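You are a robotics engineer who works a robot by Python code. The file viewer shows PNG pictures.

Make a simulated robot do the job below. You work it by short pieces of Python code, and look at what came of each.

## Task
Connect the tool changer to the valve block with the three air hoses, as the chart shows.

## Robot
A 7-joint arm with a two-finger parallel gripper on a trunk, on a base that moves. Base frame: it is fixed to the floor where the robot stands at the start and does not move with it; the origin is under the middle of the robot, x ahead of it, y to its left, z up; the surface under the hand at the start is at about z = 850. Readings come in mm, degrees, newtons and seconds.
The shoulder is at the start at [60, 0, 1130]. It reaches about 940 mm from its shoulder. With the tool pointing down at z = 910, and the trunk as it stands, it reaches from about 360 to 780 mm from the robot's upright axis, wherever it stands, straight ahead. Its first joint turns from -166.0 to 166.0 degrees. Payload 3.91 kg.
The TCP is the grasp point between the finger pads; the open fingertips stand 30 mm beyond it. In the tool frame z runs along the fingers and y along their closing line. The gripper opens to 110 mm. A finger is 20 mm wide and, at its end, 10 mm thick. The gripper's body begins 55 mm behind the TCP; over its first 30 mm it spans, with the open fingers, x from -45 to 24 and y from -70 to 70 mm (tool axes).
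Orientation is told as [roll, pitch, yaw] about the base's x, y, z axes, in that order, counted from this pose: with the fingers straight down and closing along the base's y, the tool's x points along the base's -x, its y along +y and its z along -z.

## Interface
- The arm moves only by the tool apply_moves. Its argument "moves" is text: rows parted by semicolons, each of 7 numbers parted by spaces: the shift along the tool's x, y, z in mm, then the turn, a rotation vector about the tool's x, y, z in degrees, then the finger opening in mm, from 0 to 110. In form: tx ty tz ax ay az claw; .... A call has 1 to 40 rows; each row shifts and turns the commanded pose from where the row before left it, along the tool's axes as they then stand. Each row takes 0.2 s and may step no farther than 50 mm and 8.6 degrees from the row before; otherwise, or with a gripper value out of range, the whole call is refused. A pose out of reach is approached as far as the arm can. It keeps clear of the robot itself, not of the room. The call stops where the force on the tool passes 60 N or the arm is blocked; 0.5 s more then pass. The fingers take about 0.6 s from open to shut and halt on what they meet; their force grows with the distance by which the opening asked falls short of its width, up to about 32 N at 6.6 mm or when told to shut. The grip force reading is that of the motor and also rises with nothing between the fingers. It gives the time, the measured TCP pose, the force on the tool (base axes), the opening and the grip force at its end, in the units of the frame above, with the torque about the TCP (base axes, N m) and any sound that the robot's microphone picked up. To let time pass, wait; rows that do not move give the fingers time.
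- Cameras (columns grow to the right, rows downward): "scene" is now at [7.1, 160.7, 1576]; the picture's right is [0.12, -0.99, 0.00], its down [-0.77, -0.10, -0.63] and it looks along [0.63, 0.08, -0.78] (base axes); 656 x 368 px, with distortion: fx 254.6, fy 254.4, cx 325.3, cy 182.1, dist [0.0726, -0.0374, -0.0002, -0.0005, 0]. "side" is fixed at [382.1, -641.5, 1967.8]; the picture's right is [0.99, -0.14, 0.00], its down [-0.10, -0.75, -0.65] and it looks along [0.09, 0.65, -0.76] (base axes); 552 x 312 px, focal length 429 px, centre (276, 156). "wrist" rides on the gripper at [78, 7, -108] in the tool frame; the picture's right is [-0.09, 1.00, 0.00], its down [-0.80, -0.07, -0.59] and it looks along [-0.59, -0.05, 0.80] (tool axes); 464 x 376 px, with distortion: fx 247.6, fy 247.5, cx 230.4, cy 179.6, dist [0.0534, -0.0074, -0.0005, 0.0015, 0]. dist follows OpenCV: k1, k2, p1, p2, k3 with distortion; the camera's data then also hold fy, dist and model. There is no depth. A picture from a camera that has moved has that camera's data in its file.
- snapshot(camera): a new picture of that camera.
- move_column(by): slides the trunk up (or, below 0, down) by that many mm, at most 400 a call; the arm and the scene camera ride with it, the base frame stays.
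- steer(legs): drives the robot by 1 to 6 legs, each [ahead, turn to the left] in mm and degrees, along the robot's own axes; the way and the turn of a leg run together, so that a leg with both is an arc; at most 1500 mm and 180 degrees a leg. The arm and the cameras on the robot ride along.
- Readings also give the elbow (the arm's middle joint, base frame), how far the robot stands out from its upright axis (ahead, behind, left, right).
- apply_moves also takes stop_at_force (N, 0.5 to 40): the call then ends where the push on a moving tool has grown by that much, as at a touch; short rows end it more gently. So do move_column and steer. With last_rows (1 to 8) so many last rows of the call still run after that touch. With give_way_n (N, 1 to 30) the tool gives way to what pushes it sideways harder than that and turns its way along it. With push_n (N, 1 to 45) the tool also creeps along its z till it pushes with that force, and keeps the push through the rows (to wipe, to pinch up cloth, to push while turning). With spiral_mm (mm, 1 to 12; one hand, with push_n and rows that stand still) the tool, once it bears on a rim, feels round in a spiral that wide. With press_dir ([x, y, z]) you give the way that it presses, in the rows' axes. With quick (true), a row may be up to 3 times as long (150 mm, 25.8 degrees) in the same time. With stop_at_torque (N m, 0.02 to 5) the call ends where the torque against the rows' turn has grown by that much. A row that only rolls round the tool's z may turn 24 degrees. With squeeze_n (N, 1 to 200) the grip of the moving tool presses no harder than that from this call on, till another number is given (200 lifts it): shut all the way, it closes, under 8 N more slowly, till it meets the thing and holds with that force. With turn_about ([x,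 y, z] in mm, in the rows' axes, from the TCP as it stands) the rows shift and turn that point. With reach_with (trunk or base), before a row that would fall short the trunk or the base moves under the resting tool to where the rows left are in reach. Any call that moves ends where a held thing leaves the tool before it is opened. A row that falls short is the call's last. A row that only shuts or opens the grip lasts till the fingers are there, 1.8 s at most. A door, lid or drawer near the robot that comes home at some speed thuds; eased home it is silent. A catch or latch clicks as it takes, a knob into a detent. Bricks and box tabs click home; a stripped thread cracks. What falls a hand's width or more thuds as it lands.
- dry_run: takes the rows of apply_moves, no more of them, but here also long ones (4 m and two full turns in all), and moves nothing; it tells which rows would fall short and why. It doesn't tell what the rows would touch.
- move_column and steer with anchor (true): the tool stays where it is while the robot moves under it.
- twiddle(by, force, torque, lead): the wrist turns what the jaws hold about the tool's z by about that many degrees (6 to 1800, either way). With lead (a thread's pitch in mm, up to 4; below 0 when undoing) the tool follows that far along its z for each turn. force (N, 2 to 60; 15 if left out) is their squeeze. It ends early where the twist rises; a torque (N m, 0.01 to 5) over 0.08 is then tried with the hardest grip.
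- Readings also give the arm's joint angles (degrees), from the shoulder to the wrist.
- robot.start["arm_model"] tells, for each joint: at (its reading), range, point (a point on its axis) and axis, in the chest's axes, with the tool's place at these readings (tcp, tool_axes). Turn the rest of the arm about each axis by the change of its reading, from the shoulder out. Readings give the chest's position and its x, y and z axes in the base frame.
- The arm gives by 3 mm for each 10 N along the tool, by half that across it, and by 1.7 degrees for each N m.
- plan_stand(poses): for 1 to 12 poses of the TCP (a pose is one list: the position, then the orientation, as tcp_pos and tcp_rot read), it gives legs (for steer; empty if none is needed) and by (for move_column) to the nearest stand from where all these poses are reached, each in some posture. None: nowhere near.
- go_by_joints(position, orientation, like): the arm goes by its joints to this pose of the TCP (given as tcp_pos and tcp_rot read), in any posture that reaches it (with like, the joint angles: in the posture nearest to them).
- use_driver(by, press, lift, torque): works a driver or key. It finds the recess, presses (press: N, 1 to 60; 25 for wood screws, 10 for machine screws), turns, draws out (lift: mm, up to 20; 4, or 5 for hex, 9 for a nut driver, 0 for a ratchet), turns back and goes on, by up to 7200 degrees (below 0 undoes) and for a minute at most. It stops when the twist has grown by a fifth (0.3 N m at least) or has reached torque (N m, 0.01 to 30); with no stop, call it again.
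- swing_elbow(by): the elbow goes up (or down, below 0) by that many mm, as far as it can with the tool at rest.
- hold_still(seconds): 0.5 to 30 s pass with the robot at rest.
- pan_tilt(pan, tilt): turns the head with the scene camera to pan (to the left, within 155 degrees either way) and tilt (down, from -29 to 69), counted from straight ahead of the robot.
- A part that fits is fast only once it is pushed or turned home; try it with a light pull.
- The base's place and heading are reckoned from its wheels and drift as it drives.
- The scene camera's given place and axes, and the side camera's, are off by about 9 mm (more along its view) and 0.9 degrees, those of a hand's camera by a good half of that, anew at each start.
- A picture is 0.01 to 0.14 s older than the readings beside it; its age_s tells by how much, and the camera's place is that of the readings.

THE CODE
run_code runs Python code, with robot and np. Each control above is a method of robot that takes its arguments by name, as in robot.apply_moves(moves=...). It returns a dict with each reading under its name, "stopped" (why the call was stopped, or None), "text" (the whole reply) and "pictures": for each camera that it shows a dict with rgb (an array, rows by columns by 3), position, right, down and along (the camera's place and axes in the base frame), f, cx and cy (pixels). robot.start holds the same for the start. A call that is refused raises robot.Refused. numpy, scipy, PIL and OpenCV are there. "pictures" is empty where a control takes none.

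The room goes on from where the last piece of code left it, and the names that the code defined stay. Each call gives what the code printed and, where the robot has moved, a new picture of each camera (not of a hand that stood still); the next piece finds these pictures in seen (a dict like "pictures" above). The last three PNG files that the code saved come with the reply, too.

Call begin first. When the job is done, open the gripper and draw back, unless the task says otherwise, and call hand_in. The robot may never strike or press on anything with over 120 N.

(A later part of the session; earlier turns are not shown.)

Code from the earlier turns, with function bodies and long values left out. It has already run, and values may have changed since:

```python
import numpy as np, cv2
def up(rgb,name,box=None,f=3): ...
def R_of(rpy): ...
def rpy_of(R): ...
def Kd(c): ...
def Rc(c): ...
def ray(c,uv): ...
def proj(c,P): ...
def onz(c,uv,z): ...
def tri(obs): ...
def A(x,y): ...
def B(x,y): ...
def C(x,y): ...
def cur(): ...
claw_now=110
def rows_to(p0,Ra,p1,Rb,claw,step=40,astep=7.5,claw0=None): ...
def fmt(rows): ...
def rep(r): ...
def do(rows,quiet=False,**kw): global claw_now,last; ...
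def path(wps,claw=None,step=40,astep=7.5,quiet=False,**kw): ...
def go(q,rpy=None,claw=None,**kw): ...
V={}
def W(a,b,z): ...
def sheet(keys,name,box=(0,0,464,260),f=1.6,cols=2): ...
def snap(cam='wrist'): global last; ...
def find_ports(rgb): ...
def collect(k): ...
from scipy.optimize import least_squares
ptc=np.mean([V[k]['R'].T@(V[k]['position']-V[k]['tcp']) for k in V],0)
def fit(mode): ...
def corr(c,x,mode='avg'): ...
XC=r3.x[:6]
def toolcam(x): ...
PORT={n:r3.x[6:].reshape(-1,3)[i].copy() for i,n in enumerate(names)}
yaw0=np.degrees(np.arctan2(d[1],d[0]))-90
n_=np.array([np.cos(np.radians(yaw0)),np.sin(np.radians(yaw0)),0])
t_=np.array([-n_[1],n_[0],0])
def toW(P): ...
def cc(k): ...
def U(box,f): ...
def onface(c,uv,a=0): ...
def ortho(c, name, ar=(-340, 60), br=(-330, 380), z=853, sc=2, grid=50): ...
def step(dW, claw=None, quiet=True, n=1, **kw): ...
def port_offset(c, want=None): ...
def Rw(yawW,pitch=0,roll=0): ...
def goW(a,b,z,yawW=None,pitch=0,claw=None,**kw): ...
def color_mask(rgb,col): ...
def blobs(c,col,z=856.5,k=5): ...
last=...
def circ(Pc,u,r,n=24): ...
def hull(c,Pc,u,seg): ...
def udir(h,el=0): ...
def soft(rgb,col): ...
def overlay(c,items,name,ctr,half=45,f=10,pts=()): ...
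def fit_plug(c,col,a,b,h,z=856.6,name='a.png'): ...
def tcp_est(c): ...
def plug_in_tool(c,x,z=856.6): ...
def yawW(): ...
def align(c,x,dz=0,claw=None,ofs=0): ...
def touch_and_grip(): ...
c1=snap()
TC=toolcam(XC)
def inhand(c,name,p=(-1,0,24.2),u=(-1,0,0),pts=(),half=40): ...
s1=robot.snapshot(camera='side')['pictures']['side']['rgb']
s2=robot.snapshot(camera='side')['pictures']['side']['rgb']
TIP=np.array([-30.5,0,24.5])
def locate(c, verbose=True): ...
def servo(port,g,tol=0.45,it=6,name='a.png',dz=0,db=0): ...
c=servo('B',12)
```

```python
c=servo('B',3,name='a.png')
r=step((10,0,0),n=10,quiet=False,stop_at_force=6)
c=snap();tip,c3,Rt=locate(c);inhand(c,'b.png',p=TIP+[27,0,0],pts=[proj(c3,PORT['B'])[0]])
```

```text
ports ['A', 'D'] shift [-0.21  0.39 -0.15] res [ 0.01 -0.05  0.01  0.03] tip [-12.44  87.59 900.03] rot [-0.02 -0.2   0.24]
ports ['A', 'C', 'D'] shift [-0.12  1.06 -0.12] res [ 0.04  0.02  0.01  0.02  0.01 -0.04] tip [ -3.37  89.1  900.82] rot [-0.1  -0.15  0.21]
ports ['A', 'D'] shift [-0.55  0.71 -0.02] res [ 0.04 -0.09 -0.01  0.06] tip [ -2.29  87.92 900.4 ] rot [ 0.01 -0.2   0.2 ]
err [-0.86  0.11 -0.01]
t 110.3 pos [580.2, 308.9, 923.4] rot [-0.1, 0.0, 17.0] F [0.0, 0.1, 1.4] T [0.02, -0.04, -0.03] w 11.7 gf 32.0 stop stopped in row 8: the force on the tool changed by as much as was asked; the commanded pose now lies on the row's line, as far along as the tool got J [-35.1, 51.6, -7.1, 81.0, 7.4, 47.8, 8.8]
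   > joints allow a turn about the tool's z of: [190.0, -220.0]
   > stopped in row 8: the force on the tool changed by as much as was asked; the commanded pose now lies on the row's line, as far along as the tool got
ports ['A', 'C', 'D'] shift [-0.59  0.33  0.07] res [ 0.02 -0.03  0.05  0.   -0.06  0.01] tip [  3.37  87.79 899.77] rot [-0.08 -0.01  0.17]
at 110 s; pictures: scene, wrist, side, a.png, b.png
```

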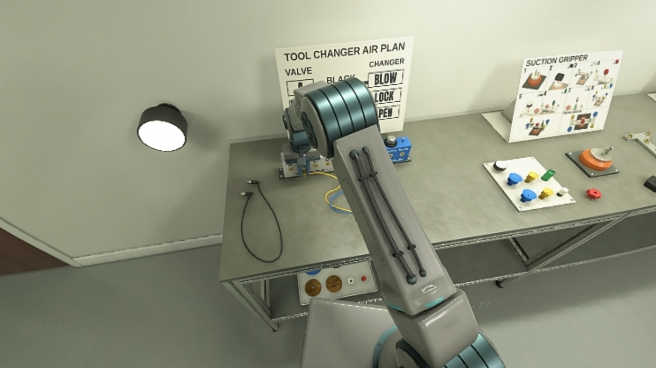

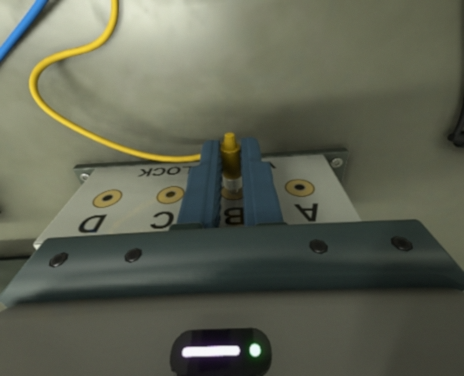

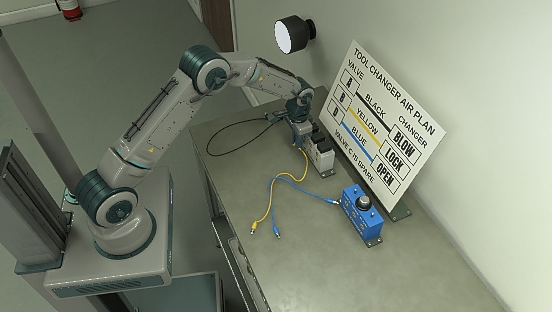

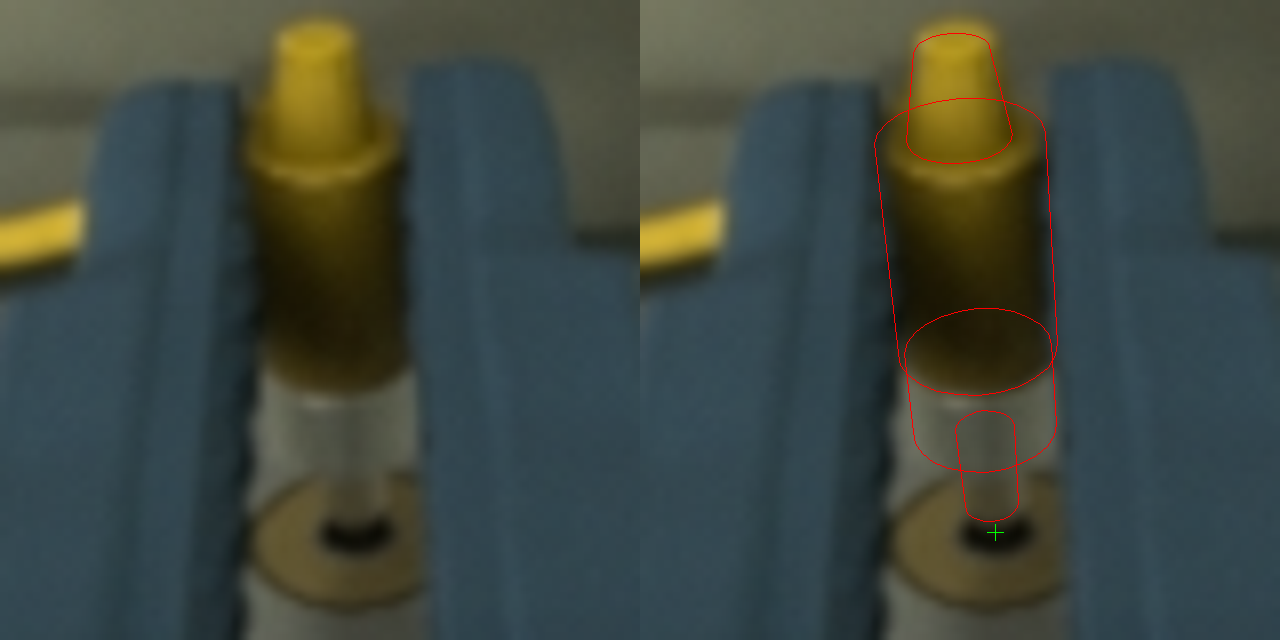

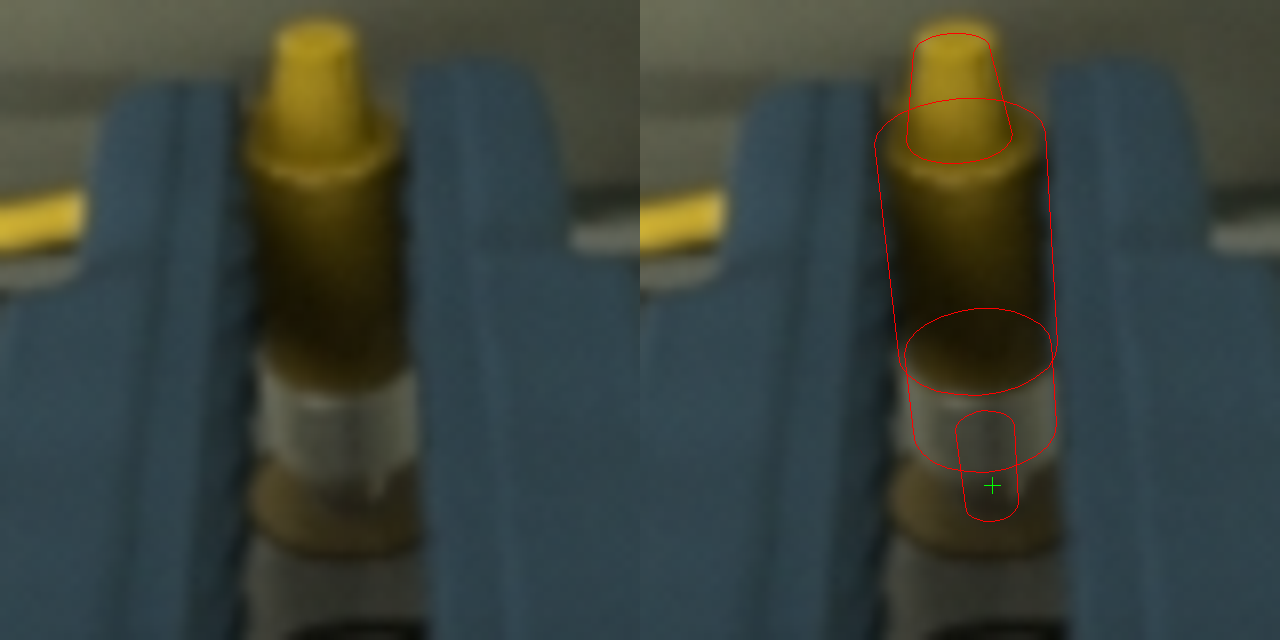

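```python
def FW(r=None):
    r=last if r is None else r
    F=np.array(r.get('mean force',r['ft_force']),float);return np.array([F@n_,F@t_,F[2]])
def extra(r):
    return [l for l in r['text'].split('\n') if not l.startswith(('time','tcp_','ft_force:','wrist_torque','grip_','joint angles','elbow','trunk travel','robot x','stands out','chest','head pan','joints allow','mean force'))]
def nudge(d):
    p,R=cur();v=d[0]*n_+d[1]*t_+np.array([0,0,d[2]])
    r=do([list(R.T@v)+[0,0,0,claw_now]]+[[0,0,0,0,0,0,claw_now]]*3,quiet=True)
    c=snap();tip,c3,Rt=locate(c,False)
    print('tip',tip,'F',FW(r),'T',r['wrist_torque'],'w',r['grip_width'],extra(r))
    return tip,FW(r),c
for i in range(14):
    tip,F,c=nudge((1,0,0))
    if F[0]<-22 or abs(F[1])>10 or abs(F[2])>10: break
tip,c3,Rt=locate(c);inhand(c,'b.png',p=TIP+[27,0,0],pts=[proj(c3,PORT['B'])[0]])
```

```text
tip [  3.39  87.82 899.72] F [-2.79 -1.18  1.36] T [-0.03, -0.02, -0.07] w 11.7 []
tip [  3.42  87.8  899.73] F [-2.03 -0.39  1.13] T [-0.01, 0.03, -0.01] w 11.7 []
tip [  3.57  87.8  899.63] F [-4.73 -1.36  1.69] T [-0.04, 0.06, -0.03] w 11.7 []
tip [  3.87  87.8  899.76] F [-6.36 -1.77  2.26] T [-0.04, 0.08, -0.03] w 11.7 []
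tip [  4.44  87.78 899.74] F [-8.08 -1.51  1.83] T [-0.11, 0.11, -0.02] w 11.7 []
tip [  4.91  87.8  899.7 ] F [-9.16 -1.48  3.46] T [-0.08, 0.12, -0.07] w 11.7 []
tip [  5.39  87.79 899.62] F [-10.58  -1.7    1.97] T [-0.12, 0.21, -0.05] w 11.7 []
tip [  5.61  87.79 899.57] F [-11.48  -1.52   3.56] T [-0.13, 0.14, -0.03] w 11.7 []
tip [  7.84  87.77 899.65] F [-9.2  -1.07  3.52] T [-0.11, 0.08, -0.01] w 11.7 []
tip [  8.12  87.79 899.62] F [-9.05 -1.8   3.26] T [-0.08, 0.11, -0.05] w 11.7 []
tip [  9.34  87.78 899.63] F [-9.03 -1.61  3.14] T [-0.1, 0.13, -0.03] w 11.7 ['heard: snap']
tip [  9.63  87.79 899.53] F [-12.54  -3.45   3.59] T [-0.14, 0.14, -0.07] w 11.7 []
tip [  9.71  87.79 899.5 ] F [-15.04  -1.92   3.47] T [-0.11, 0.16, -0.04] w 11.7 []
tip [  9.74  87.78 899.36] F [-16.85  -1.63   3.99] T [-0.12, 0.26, -0.04] w 11.7 []
ports ['A', 'C', 'D'] shift [ 0.07  1.21 -0.27] res [ 0.04  0.02 -0.04 -0.08  0.06  0.06] tip [  9.74  87.78 899.36] rot [-0.23  0.87  0.07]
at 123 s; pictures: scene, wrist, side, b.png
```

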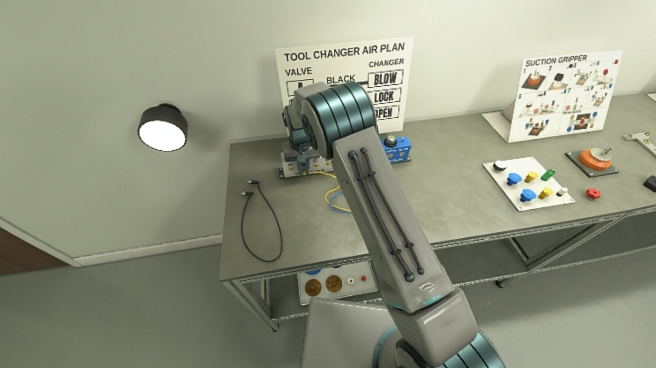

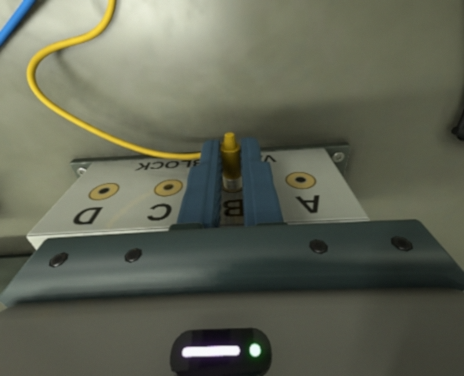

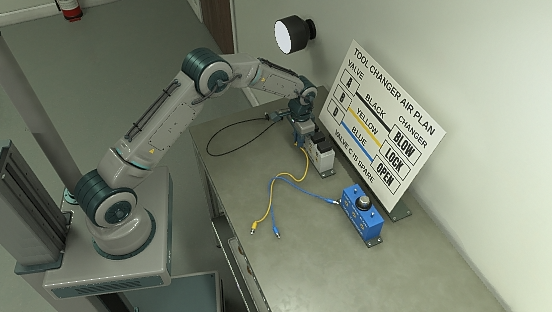

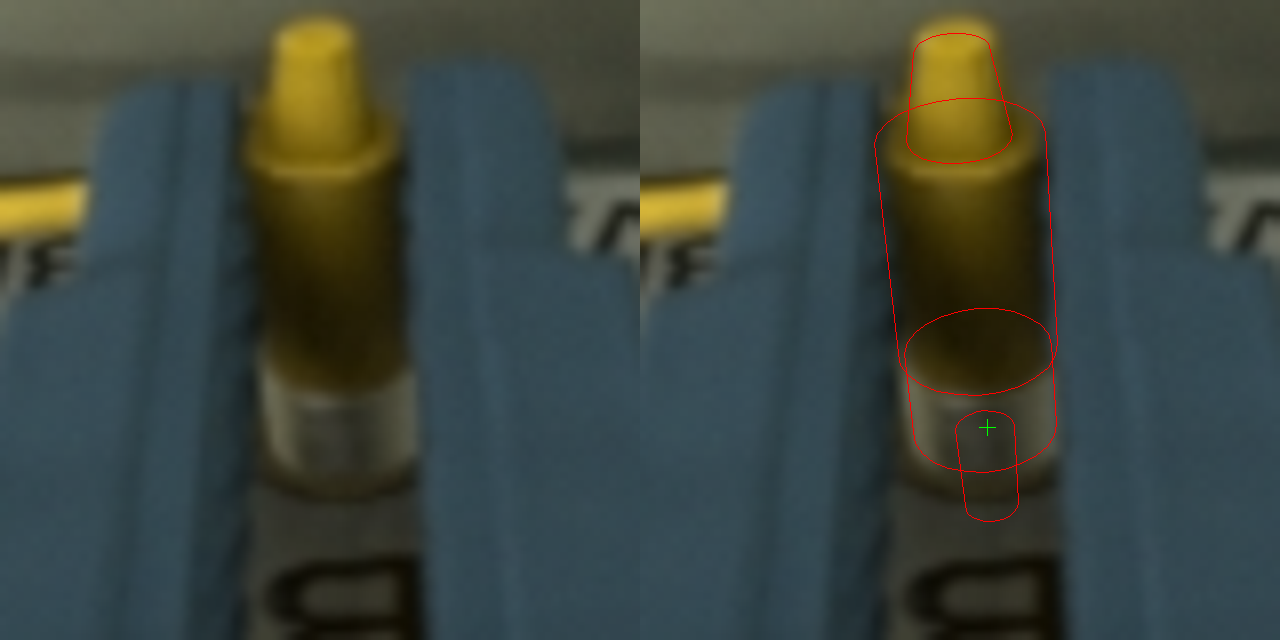

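```python
def relax_and_pull():
    tip,F,c=nudge((-3,0,0))
    for i in range(12):
        tip,F,c=nudge((-1,0,0))
        if F[0]>2.5 or tip[0]<8: break
    return tip,F
tip,F=relax_and_pull()
```

```text
tip [  9.69  87.77 899.46] F [-9.76 -1.22  0.92] T [-0.09, 0.16, -0.07] w 11.7 []
tip [  9.73  87.76 899.45] F [-7.23 -1.77  1.09] T [-0.11, 0.13, -0.03] w 11.7 []
tip [  9.71  87.77 899.49] F [-4.57 -2.07  1.25] T [-0.06, 0.05, -0.05] w 11.7 []
tip [  9.74  87.76 899.45] F [-4.49 -2.09  1.03] T [-0.09, 0.13, -0.05] w 11.7 []
tip [  9.76  87.77 899.49] F [-1.26 -2.24  0.38] T [-0.03, -0.02, -0.02] w 11.7 []
tip [  9.79  87.76 899.5 ] F [ 1.93 -1.49  0.26] T [-0.02, -0.04, -0.09] w 11.7 []
tip [  9.76  87.75 899.55] F [ 4.01 -1.14  0.04] T [-0.03, -0.05, -0.01] w 11.7 []
at 129 s; pictures: scene, wrist, side
```

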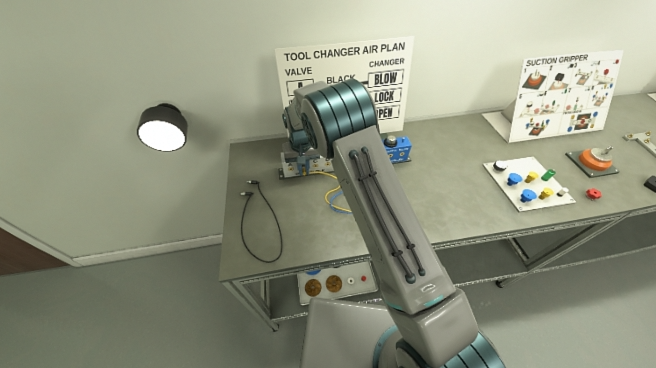

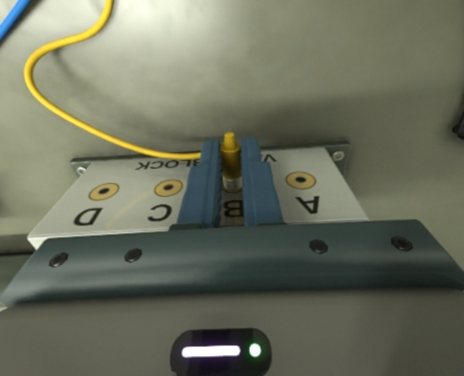

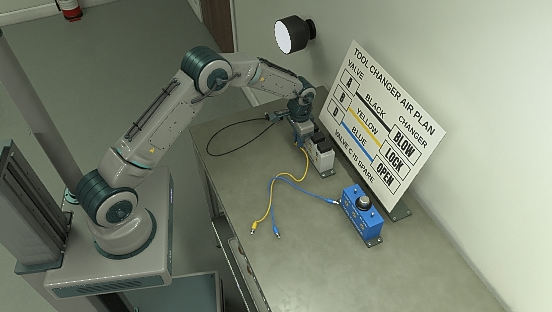

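```python
def release():
    nudge((2,0,0))
    do([[0,0,0,0,0,0,26]],quiet=True)
    c=snap()
    r=step((-3,0,25),n=5,stop_at_force=5,quiet=False)
    if r['stopped']: return c
    step((-20,0,45),n=3)
    return c
c=release();inhand(c,'b.png',p=TIP+[27,0,0])
go(W(-130,-60,1100),Rw(0,15),claw=110)
V['m']=snap();ortho(cc('m'),'a.png')
```

```text
tip [  9.67  87.77 899.58] F [0.66 0.52 0.63] T [0.05, 0.0, 0.04] w 11.7 []
t 133.4 pos [583.1, 310.0, 948.9] rot [0.1, -0.2, 17.1] F [-0.5, 0.8, -0.6] T [0.0, -0.03, 0.01] w 25.5 gf 0.1 stop None J [-35.0, 49.7, -7.1, 80.0, 7.0, 50.6, 8.9]
   > joints allow a turn about the tool's z of: [190.0, -220.0]
t 136.9 pos [523.7, 140.3, 1102.7] rot [-0.1, 15.3, 16.7] F [0.8, 0.7, -1.0] T [0.03, -0.01, -0.02] w 109.9 gf 0.0 stop None J [-23.5, 29.1, -9.1, 91.5, 4.0, 75.0, -3.2]
   > joints allow a turn about the tool's z of: [220.0, -220.0]
at 137 s; pictures: scene, wrist, side, b.png, a.png
```

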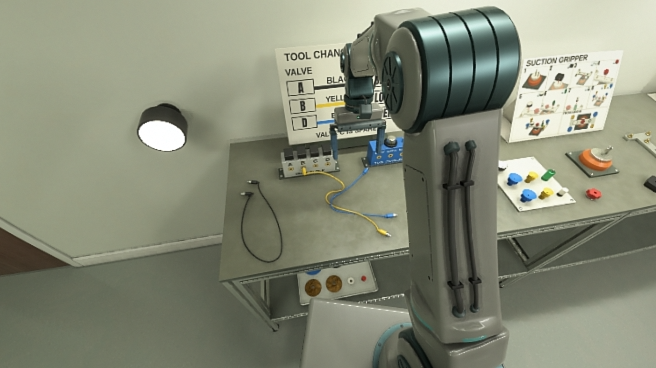

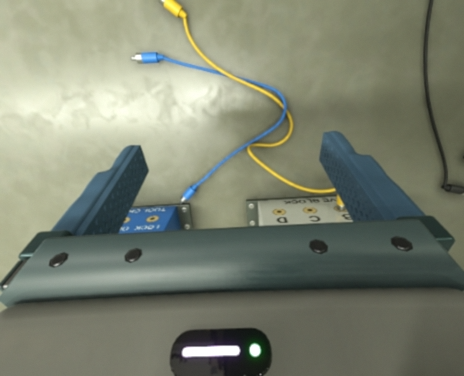

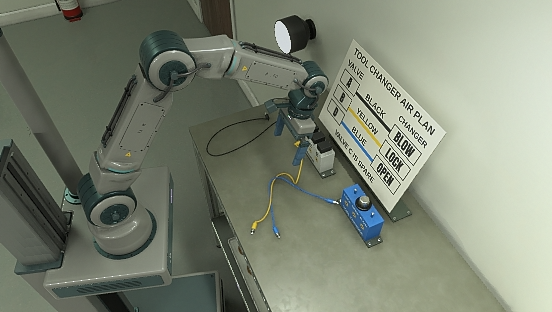

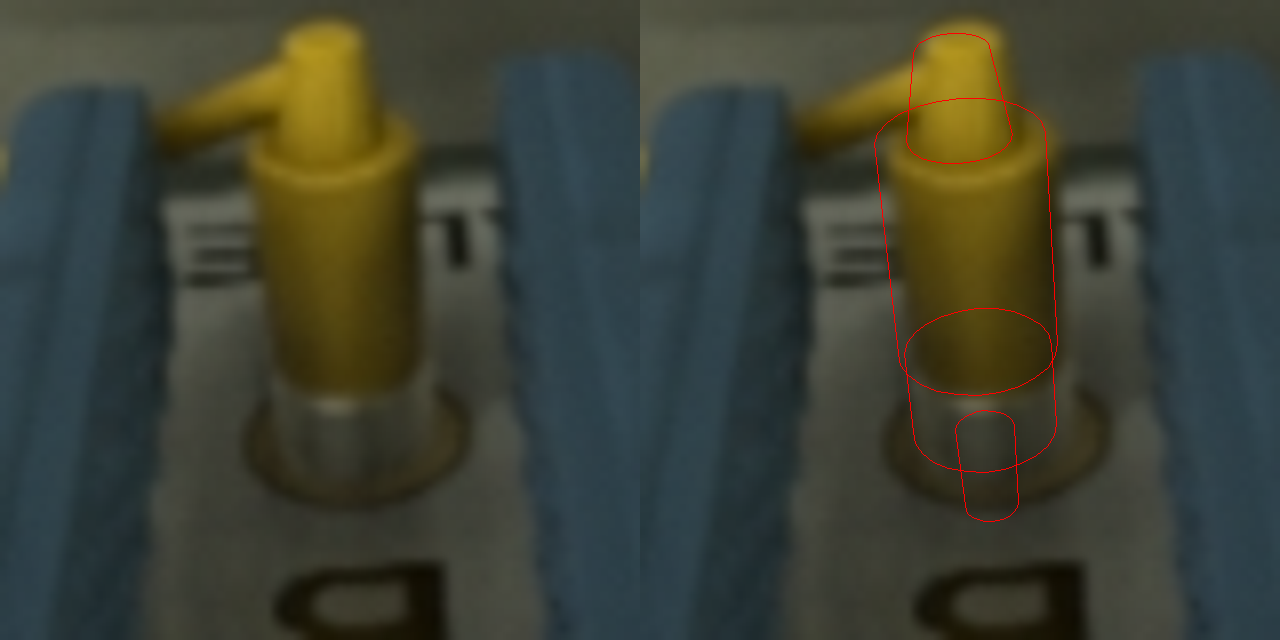

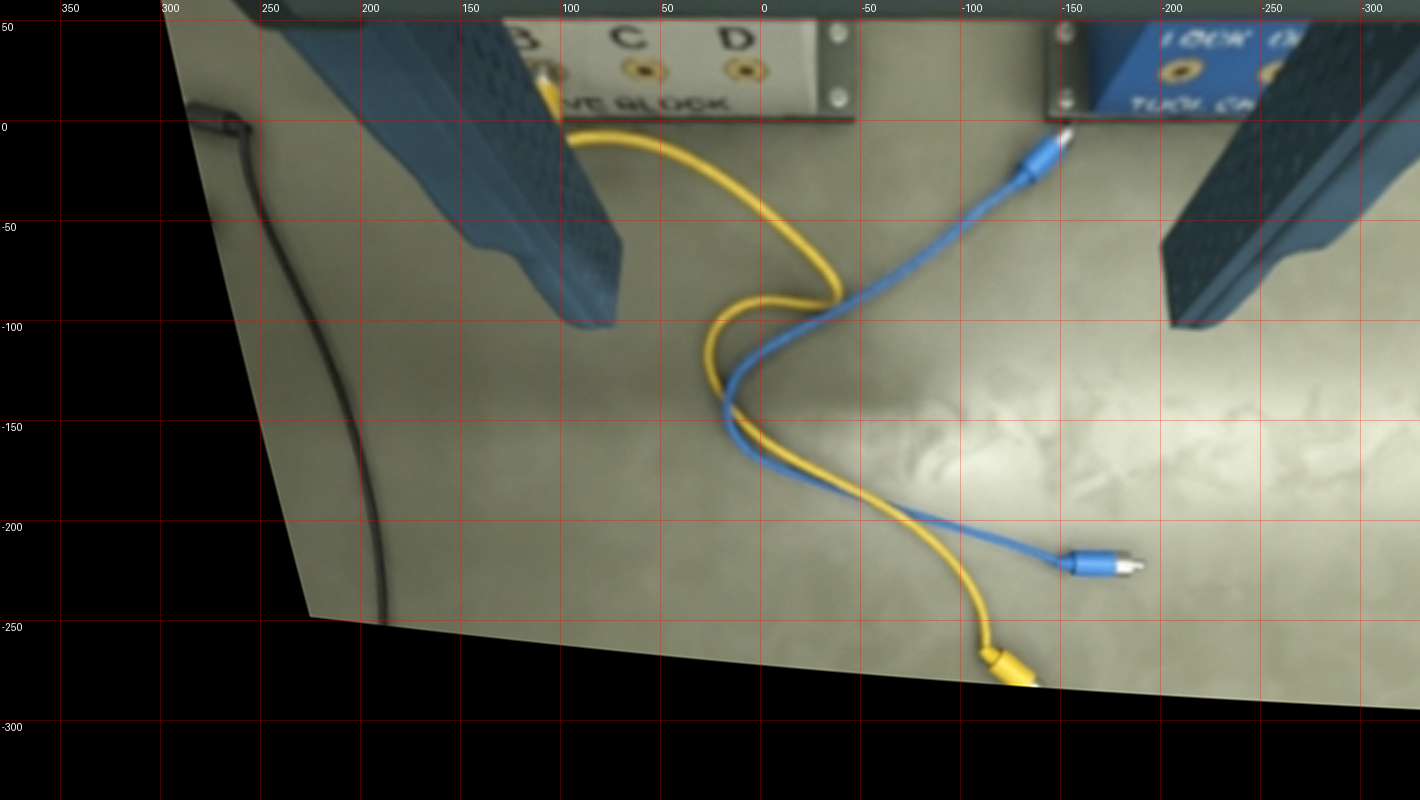

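```python
go(W(-75,-85,990),Rw(-50),claw=24)
goW(-63,-89,905,-52,claw=24,step=20)
c=snap();ortho(cc(c),'a.png',ar=(-150,20),br=(-200,20),sc=5,grid=25)
print(toW(tcp_est(c)))
```

```text
t 139.3 pos [581.2, 128.7, 990.3] rot [0.3, 0.0, -33.3] F [-0.9, 0.2, -0.3] T [0.02, -0.03, 0.04] w 24.4 gf 0.0 stop None J [-28.2, 38.4, -20.0, 97.2, 17.1, 47.1, 33.9]
   > joints allow a turn about the tool's z of: [170.0, -260.0]
t 140.8 pos [600.6, 128.4, 905.1] rot [-0.3, -0.1, -35.2] F [0.7, -0.4, 0.2] T [-0.01, -0.03, -0.01] w 24.4 gf 0.1 stop None J [-25.7, 48.9, -17.4, 93.7, 19.9, 40.6, 33.8]
   > joints allow a turn about the tool's z of: [170.0, -260.0]
  W [-59.76 -91.09 905.1 ]
[-60.01 -89.7  904.87]
at 141 s; pictures: scene, wrist, side, a.png
```

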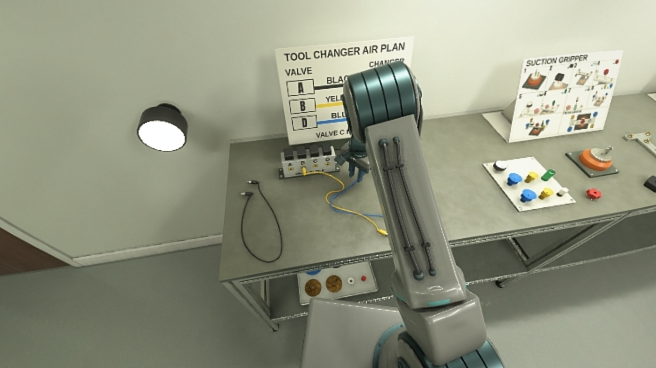

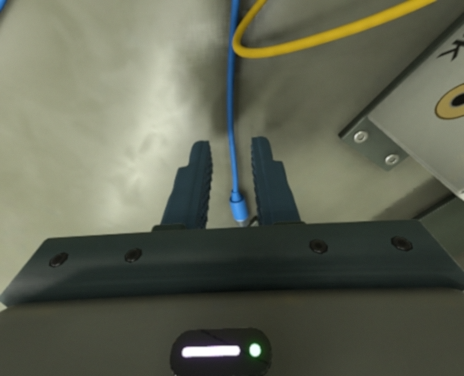

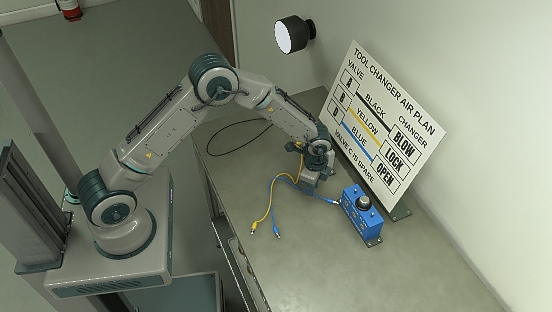

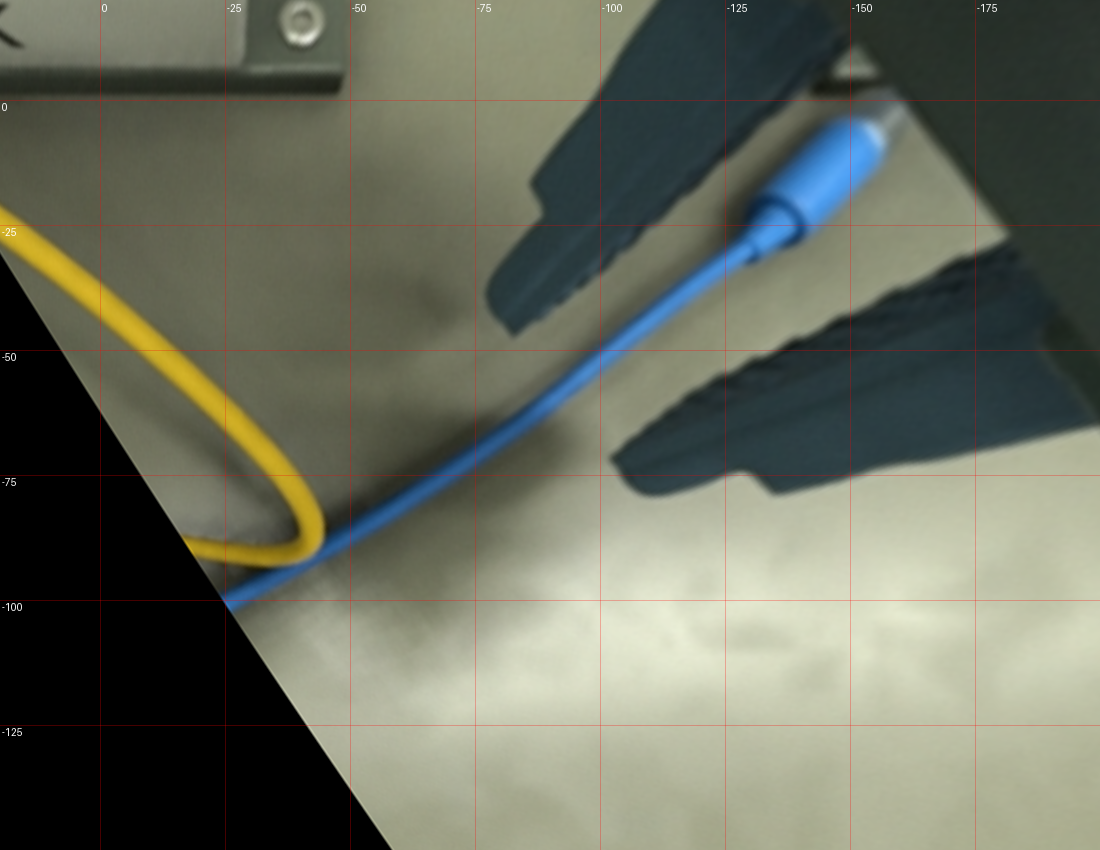

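```python
step((0,0,-17),n=4,stop_at_force=4,quiet=False)
if not last['stopped']:
    r=step((0,0,-12),n=12,stop_at_force=2.5)
print(toW(tcp_est(snap())))
if last['tcp_pos'][2]<883:
    step((0,0,0.8))
    do([[0,0,0,0,0,0,0]],squeeze_n=12)
    step((0,0,3))
    path([(W(-120,-90,884),Rw(-62))],step=8)
    step((0,0,-2.5))
    do([[0,0,0,0,0,0,24]],quiet=True,squeeze_n=200)
    step((0,0,35),n=3)
    for i in range(4):
        last=robot.hold_still(seconds=0.7);c=snap();print(blobs(c,'blue',k=9))
    ortho(cc(c),'a.png',ar=(-200,20),br=(-220,40),sc=4,grid=25)
```

```text
t 142.0 pos [599.6, 128.0, 886.9] rot [-0.2, -0.1, -35.2] F [-0.5, -0.1, 0.3] T [-0.01, -0.01, 0.04] w 24.4 gf 0.0 stop None J [-25.1, 50.8, -16.7, 93.3, 20.4, 39.0, 33.4]
   > joints allow a turn about the tool's z of: [170.0, -260.0]
t 144.6 pos [597.7, 128.7, 880.7] rot [-0.2, -0.1, -35.2] F [0.1, -0.4, -0.2] T [0.0, 0.03, -0.01] w 24.3 gf 0.1 stop stopped in row 11: the force on the tool changed by as much as was asked; the commanded pose now lies on the row's line, as far along as the tool got J [-25.0, 51.4, -16.4, 93.5, 20.6, 38.1, 33.3]
   > joints allow a turn about the tool's z of: [170.0, -260.0]
   > stopped in row 11: the force on the tool changed by as much as was asked; the commanded pose now lies on the row's line, as far along as the tool got
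[-61.28 -89.66 880.19]
t 147.7 pos [597.9, 129.8, 879.9] rot [-0.3, -0.1, -35.2] F [-0.2, 0.1, -0.6] T [-0.04, -0.02, -0.01] w 3.6 gf 14.3 stop None J [-25.1, 51.4, -16.5, 93.5, 20.5, 38.3, 33.4]
   > mean force: [-0.09, -0.03, 0.13]
   > joints allow a turn about the tool's z of: [170.0, -260.0]
t 150.4 pos [544.4, 113.6, 885.3] rot [0.2, 0.0, -45.5] F [0.4, -0.8, 0.2] T [-0.02, 0.01, -0.01] w 3.6 gf 14.4 stop None J [-26.5, 45.6, -17.5, 106.3, 24.4, 31.6, 38.5]
   > joints allow a turn about the tool's z of: [160.0, -280.0]
[array([-200.89, -175.21]), array([ -84.74, -173.32])]
[array([-200.15, -177.55]), array([ -86.24, -178.34])]
[array([-200.54, -177.23])]
[array([-200.74, -177.58])]
at 156 s; pictures: scene, wrist, side, a.png
```

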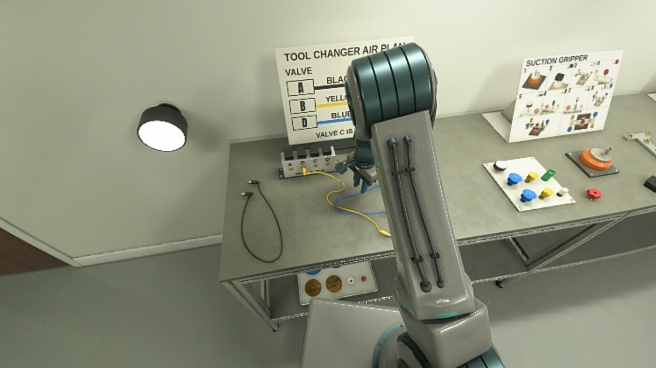

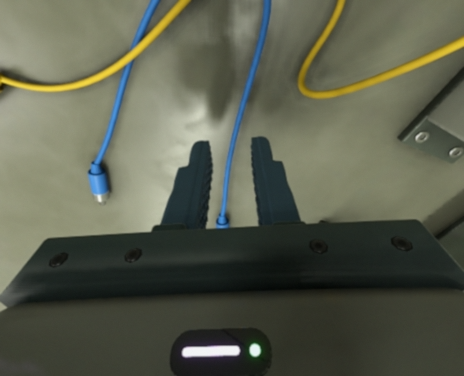

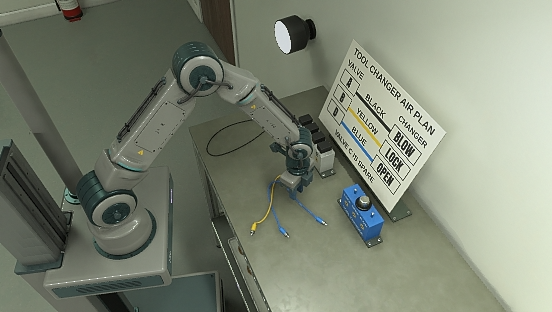

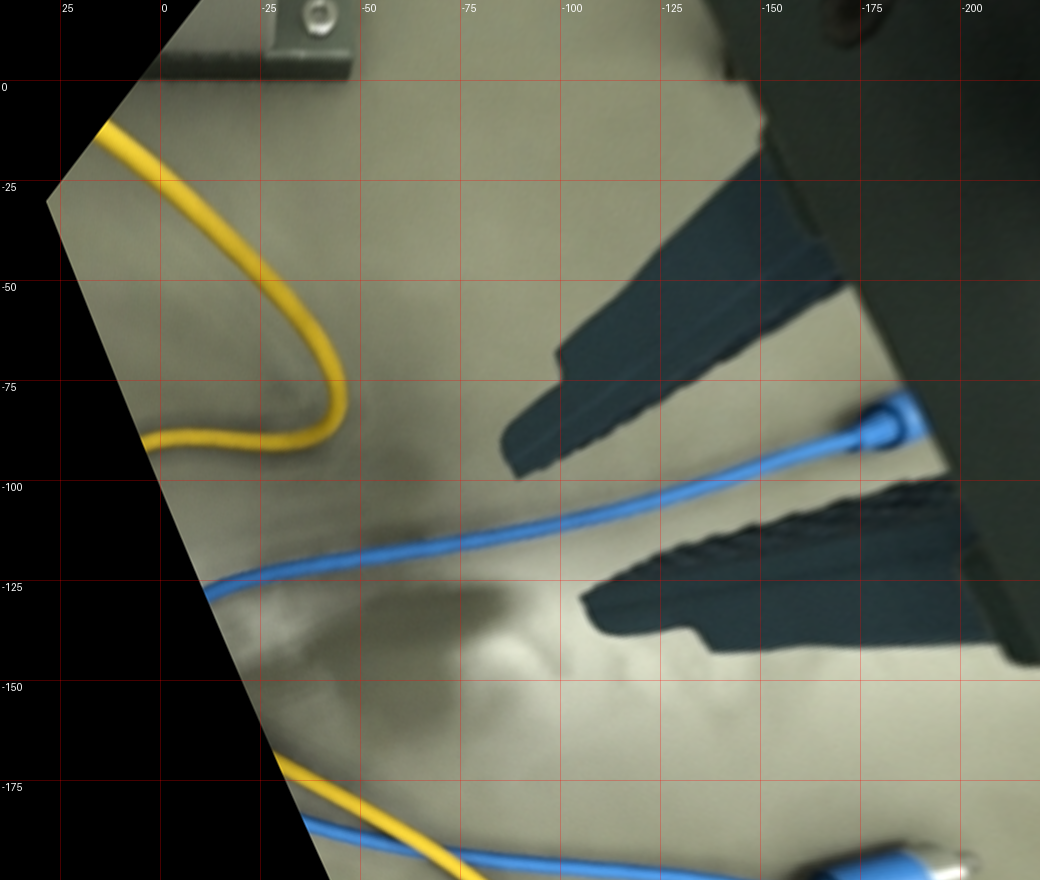

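```python
goW(-90,-185,935,-72,claw=34,step=25)
c=snap();bl=blobs(c,'blue',k=7);print(bl)
b=min(bl,key=lambda p:np.linalg.norm(p-[-85,-190]))
x=fit_plug(c,'blue',b[0],b[1],-72)
for i in range(3):
    last=robot.hold_still(seconds=0.6);c=snap();x=fit_plug(c,'blue',*x);print(last['time'])
```

```text
t 157.3 pos [598.7, 29.0, 934.6] rot [0.0, 0.2, -55.1] F [0.6, -0.6, 0.4] T [0.01, 0.0, -0.01] w 34.3 gf 0.1 stop None J [-18.9, 44.9, -22.2, 97.5, 23.5, 42.4, 40.1]
   > joints allow a turn about the tool's z of: [160.0, -270.0]
  W [ -90.28 -185.71  934.6 ]
[array([-199.6 , -135.86]), array([-203.25, -172.82]), array([ -90.06, -176.12]), array([ -83.58, -188.64]), array([  34.08, -216.84]), array([ 125.48, -229.51]), array([  77.72, -245.33])]
plug [ -83.88 -186.71  -65.25] score 461
plug [ -83.92 -186.71  -64.95] score 466
157.9
plug [ -83.87 -186.8   -65.  ] score 463
158.5
plug [ -83.92 -186.72  -64.98] score 465
159.1
at 159 s; pictures: scene, wrist, side, a.png
```

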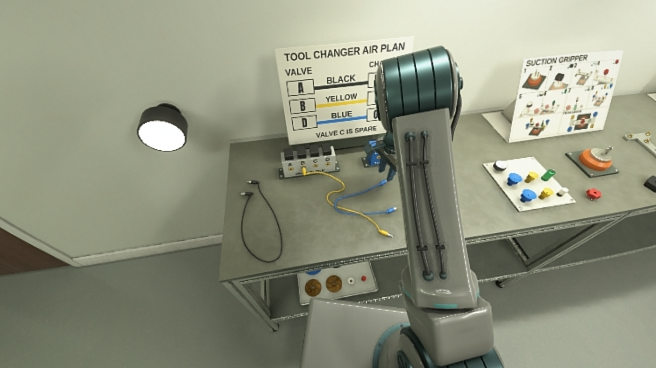

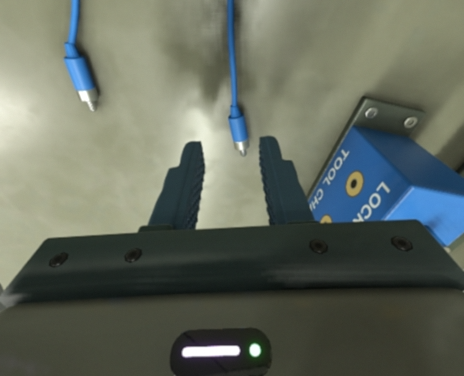

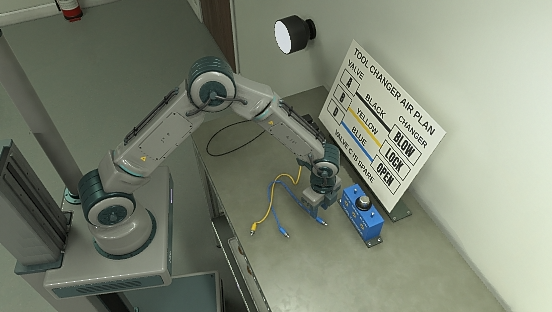

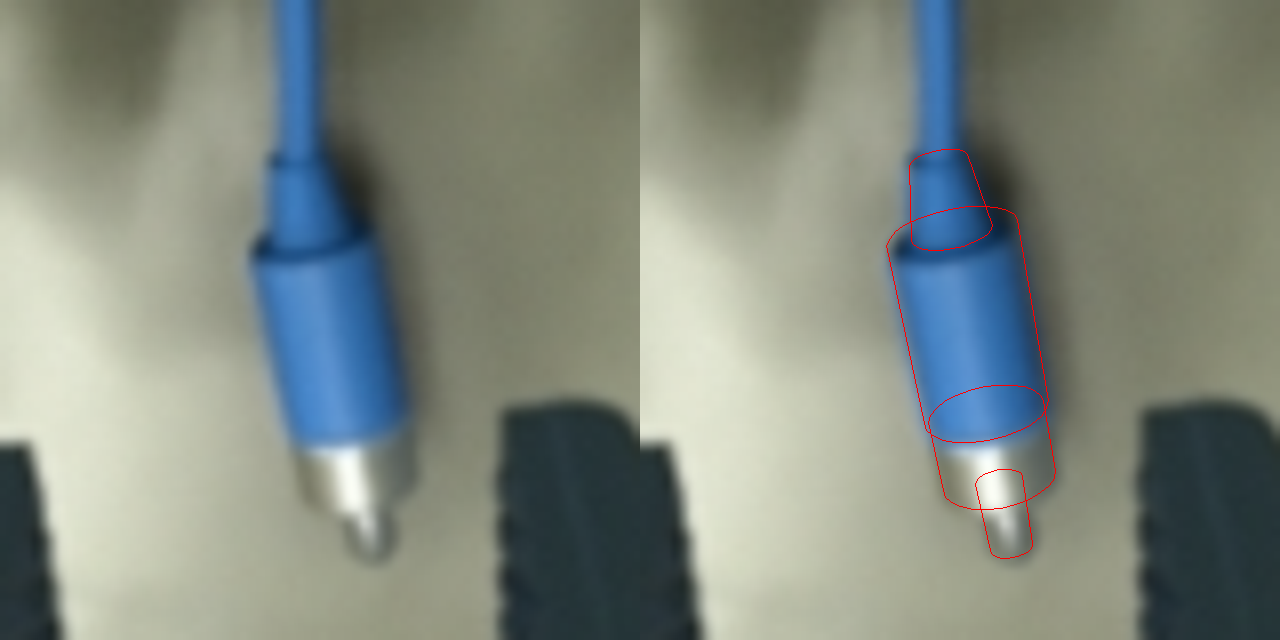

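```python
def align(c,x,z,h=None,ofs=2.0):
    h=x[2] if h is None else h
    pe=(c['tcp']+(c['position']-c['R']@ptc))/2
    p,R=cur()
    tgt=W(x[0],x[1],z)-ofs*udir(x[2])
    d=tgt-pe;print('   move',np.array([d@n_,d@t_,d[2]]),'yaw',round(yawW(),1),'->',round(h,1))
    return do(rows_to(p,R,p+d,Rw(h),claw_now,step=5,astep=3),quiet=True,stop_at_force=6)
def approach(col,x,dh=0,zs=(908,892,884)):
    for z in zs:
        c=snap();x=fit_plug(c,col,*x,name=None)
        r=align(c,x,z,x[2]+dh)
        if r['stopped']: return x,False
    c=snap();x=fit_plug(c,col,*x,name='a.png');d=plug_in_tool(c,x);print('in tool',d)
    return x,(abs(d[1])<3 and abs(d[0]+2)<2.5)
def grip_and_lift():
    global ZT
    c0=touch_and_grip();ZT=tcp_est(c0)[2]-856.6
    step((0,0,30),n=3,quiet=False)
    c=snap();inhand(c,'b.png',p=(-3.5,0,24.5));return c
do([[0,0,0,0,0,0,30]],quiet=True)
x,ok=approach('blue',x,dh=-4)
print(ok)
if ok: c=grip_and_lift()
```

```text
plug [ -83.84 -186.82  -65.04] score 464
   move [  5.7   -0.52 -26.47] yaw -71.8 -> -69.0
plug [ -83.95 -186.61  -64.75] score 575
   move [ -0.34   0.12 -16.63] yaw -69.2 -> -68.8
plug [ -83.9  -185.77  -64.9 ] score 645
   move [-0.01 -0.18 -8.3 ] yaw -68.8 -> -68.9
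plug [ -84.29 -185.83  -65.33] score 699
in tool [-1.71  0.85 26.01]
True
t 165.2 pos [604.2, 31.7, 878.8] rot [0.1, -0.1, -52.0] F [0.7, -0.5, 0.3] T [0.01, 0.0, 0.04] w 30.0 gf 0.0 stop stopped in row 7: the force on the tool changed by as much as was asked; the commanded pose now lies on the row's line, as far along as the tool got J [-16.7, 50.8, -18.9, 96.0, 24.6, 37.1, 36.4]
   > joints allow a turn about the tool's z of: [160.0, -270.0]
   > stopped in row 7: the force on the tool changed by as much as was asked; the commanded pose now lies on the row's line, as far along as the tool got
z [ -85.57 -185.95  881.04]
t 167.9 pos [602.5, 31.0, 881.4] rot [0.1, -0.2, -52.0] F [-0.4, 0.6, 0.2] T [-0.03, -0.03, 0.01] w 11.5 gf 32.1 stop None J [-16.8, 50.8, -19.0, 96.0, 24.6, 37.2, 36.6]
   > mean force: [-0.01, -0.16, 0.05]
   > joints allow a turn about the tool's z of: [160.0, -270.0]
t 169.0 pos [602.7, 30.0, 909.5] rot [0.1, -0.2, -52.0] F [-0.2, 0.9, -0.6] T [0.03, -0.01, 0.0] w 11.5 gf 32.3 stop None J [-17.6, 47.5, -20.2, 96.7, 23.4, 39.7, 37.3]
   > joints allow a turn about the tool's z of: [160.0, -270.0]
at 169 s; pictures: scene, wrist, side, a.png, b.png
```

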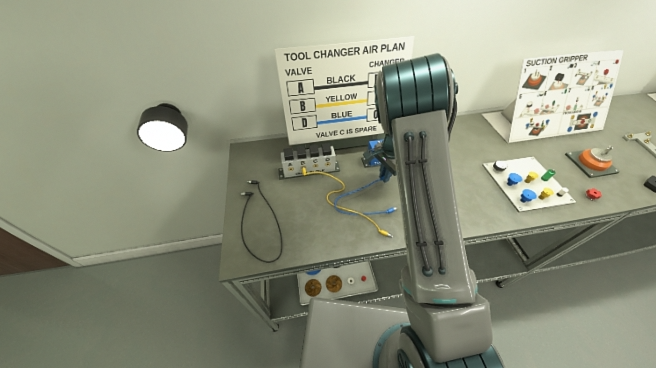

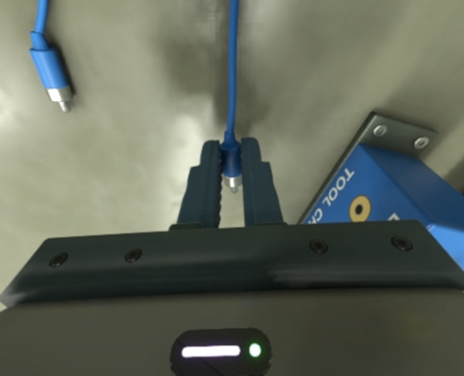

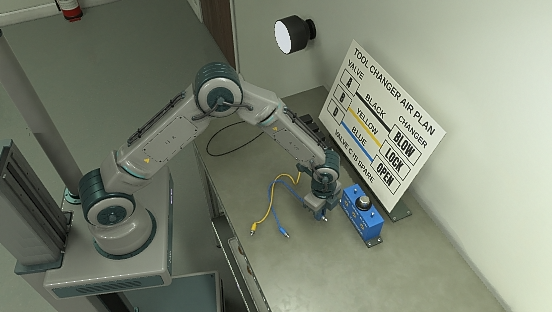

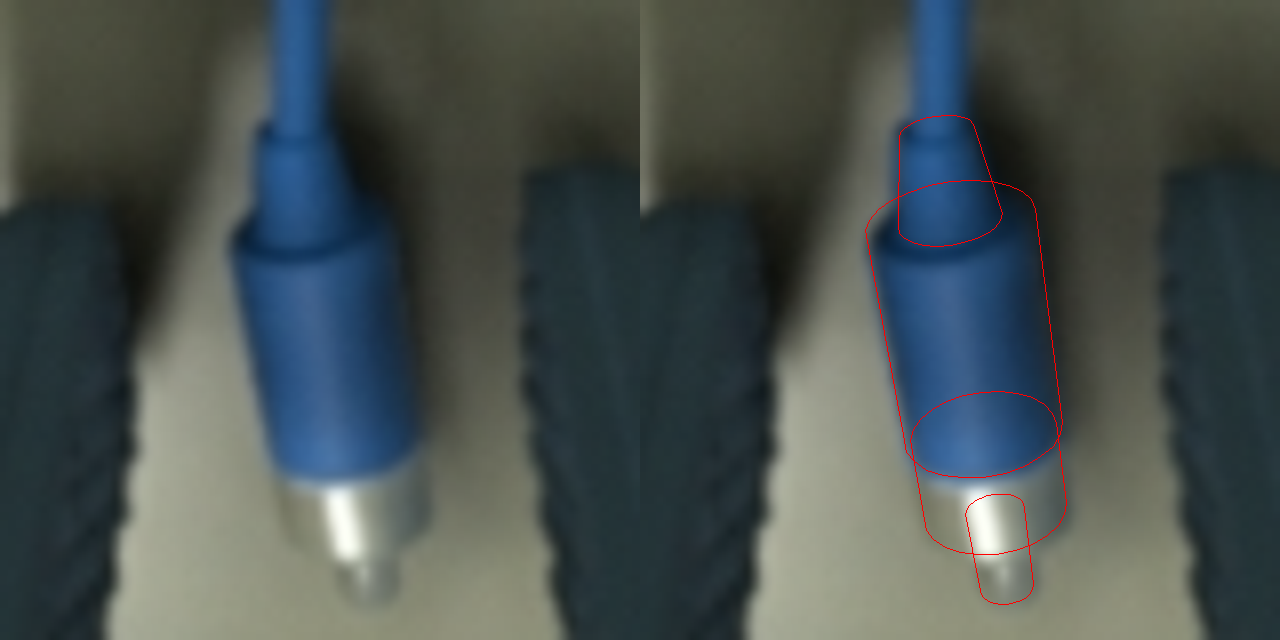

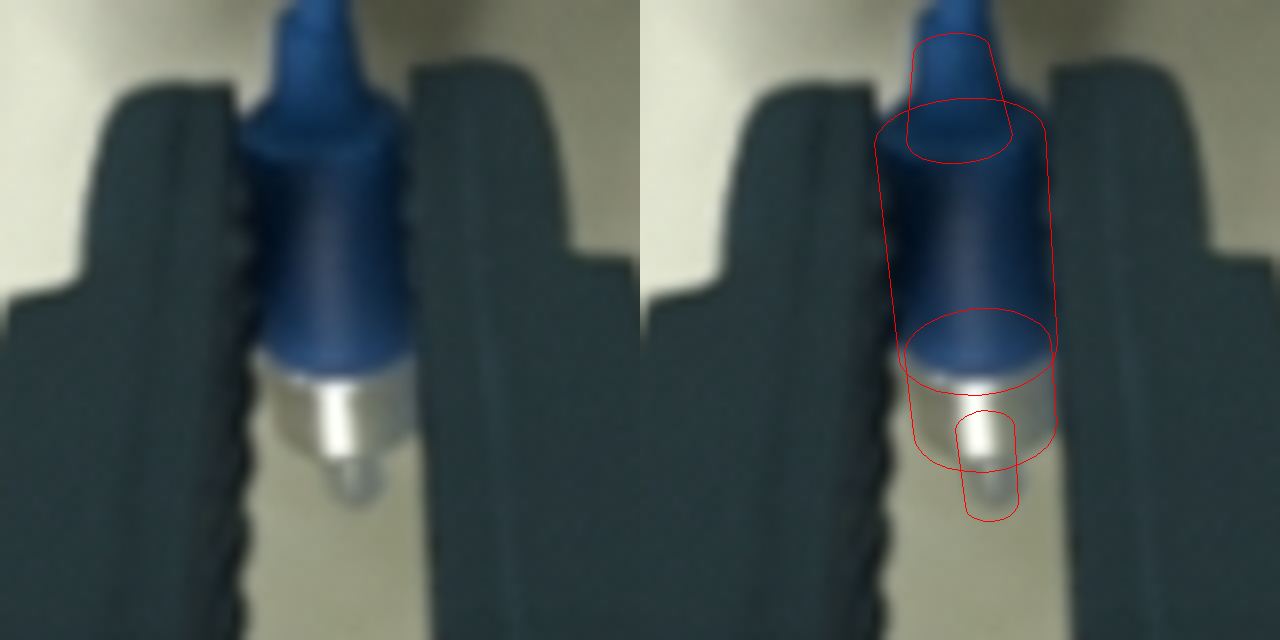

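```python
TIP=np.array([-28.8,0.4,24.4])
r=path([(W(-115,-160,960),Rw(-65)),(W(-110,-50,970),Rw(-15)),(W(-75,0,945),Rw(0)),(W(-55,0,926),Rw(0))],step=15,astep=6)
c=servo('D',10)
up(robot.snapshot(camera='side')['pictures']['side']['rgb'],'b.png',(220,100,400,260),5)
```

```text
t 173.7 pos [576.8, 218.8, 925.4] rot [-0.1, -0.3, 16.6] F [-0.4, -0.3, 0.5] T [-0.03, 0.0, 0.02] w 11.5 gf 32.2 stop None J [-26.1, 46.2, -4.6, 92.3, 4.9, 41.5, 2.7]
   > joints allow a turn about the tool's z of: [210.0, -220.0]
ports ['A', 'C', 'D'] shift [0.12 0.45 0.  ] res [-0.01 -0.03  0.01 -0.03  0.03  0.06] tip [-27.07   2.91 900.67] rot [-0.06 -0.31 -0.13]
ports ['A', 'C'] shift [-0.31  0.85 -0.51] res [-0.04 -0.12  0.09  0.1 ] tip [-10.47  -0.03 899.53] rot [-0.07 -0.21 -0.25]
ports ['A', 'C'] shift [-0.8   0.68 -0.55] res [-0.01 -0.07  0.04  0.02] tip [ -8.69  -0.08 901.33] rot [-0.1  -0.25 -0.19]
ports ['A', 'C'] shift [-0.18  0.26 -0.56] res [-0.04 -0.11  0.06  0.09] tip [ -9.48   0.11 900.06] rot [-0.07 -0.29 -0.21]
err [-0.52 -0.11  0.12]
at 176 s; pictures: scene, wrist, side, a.png, b.png
```

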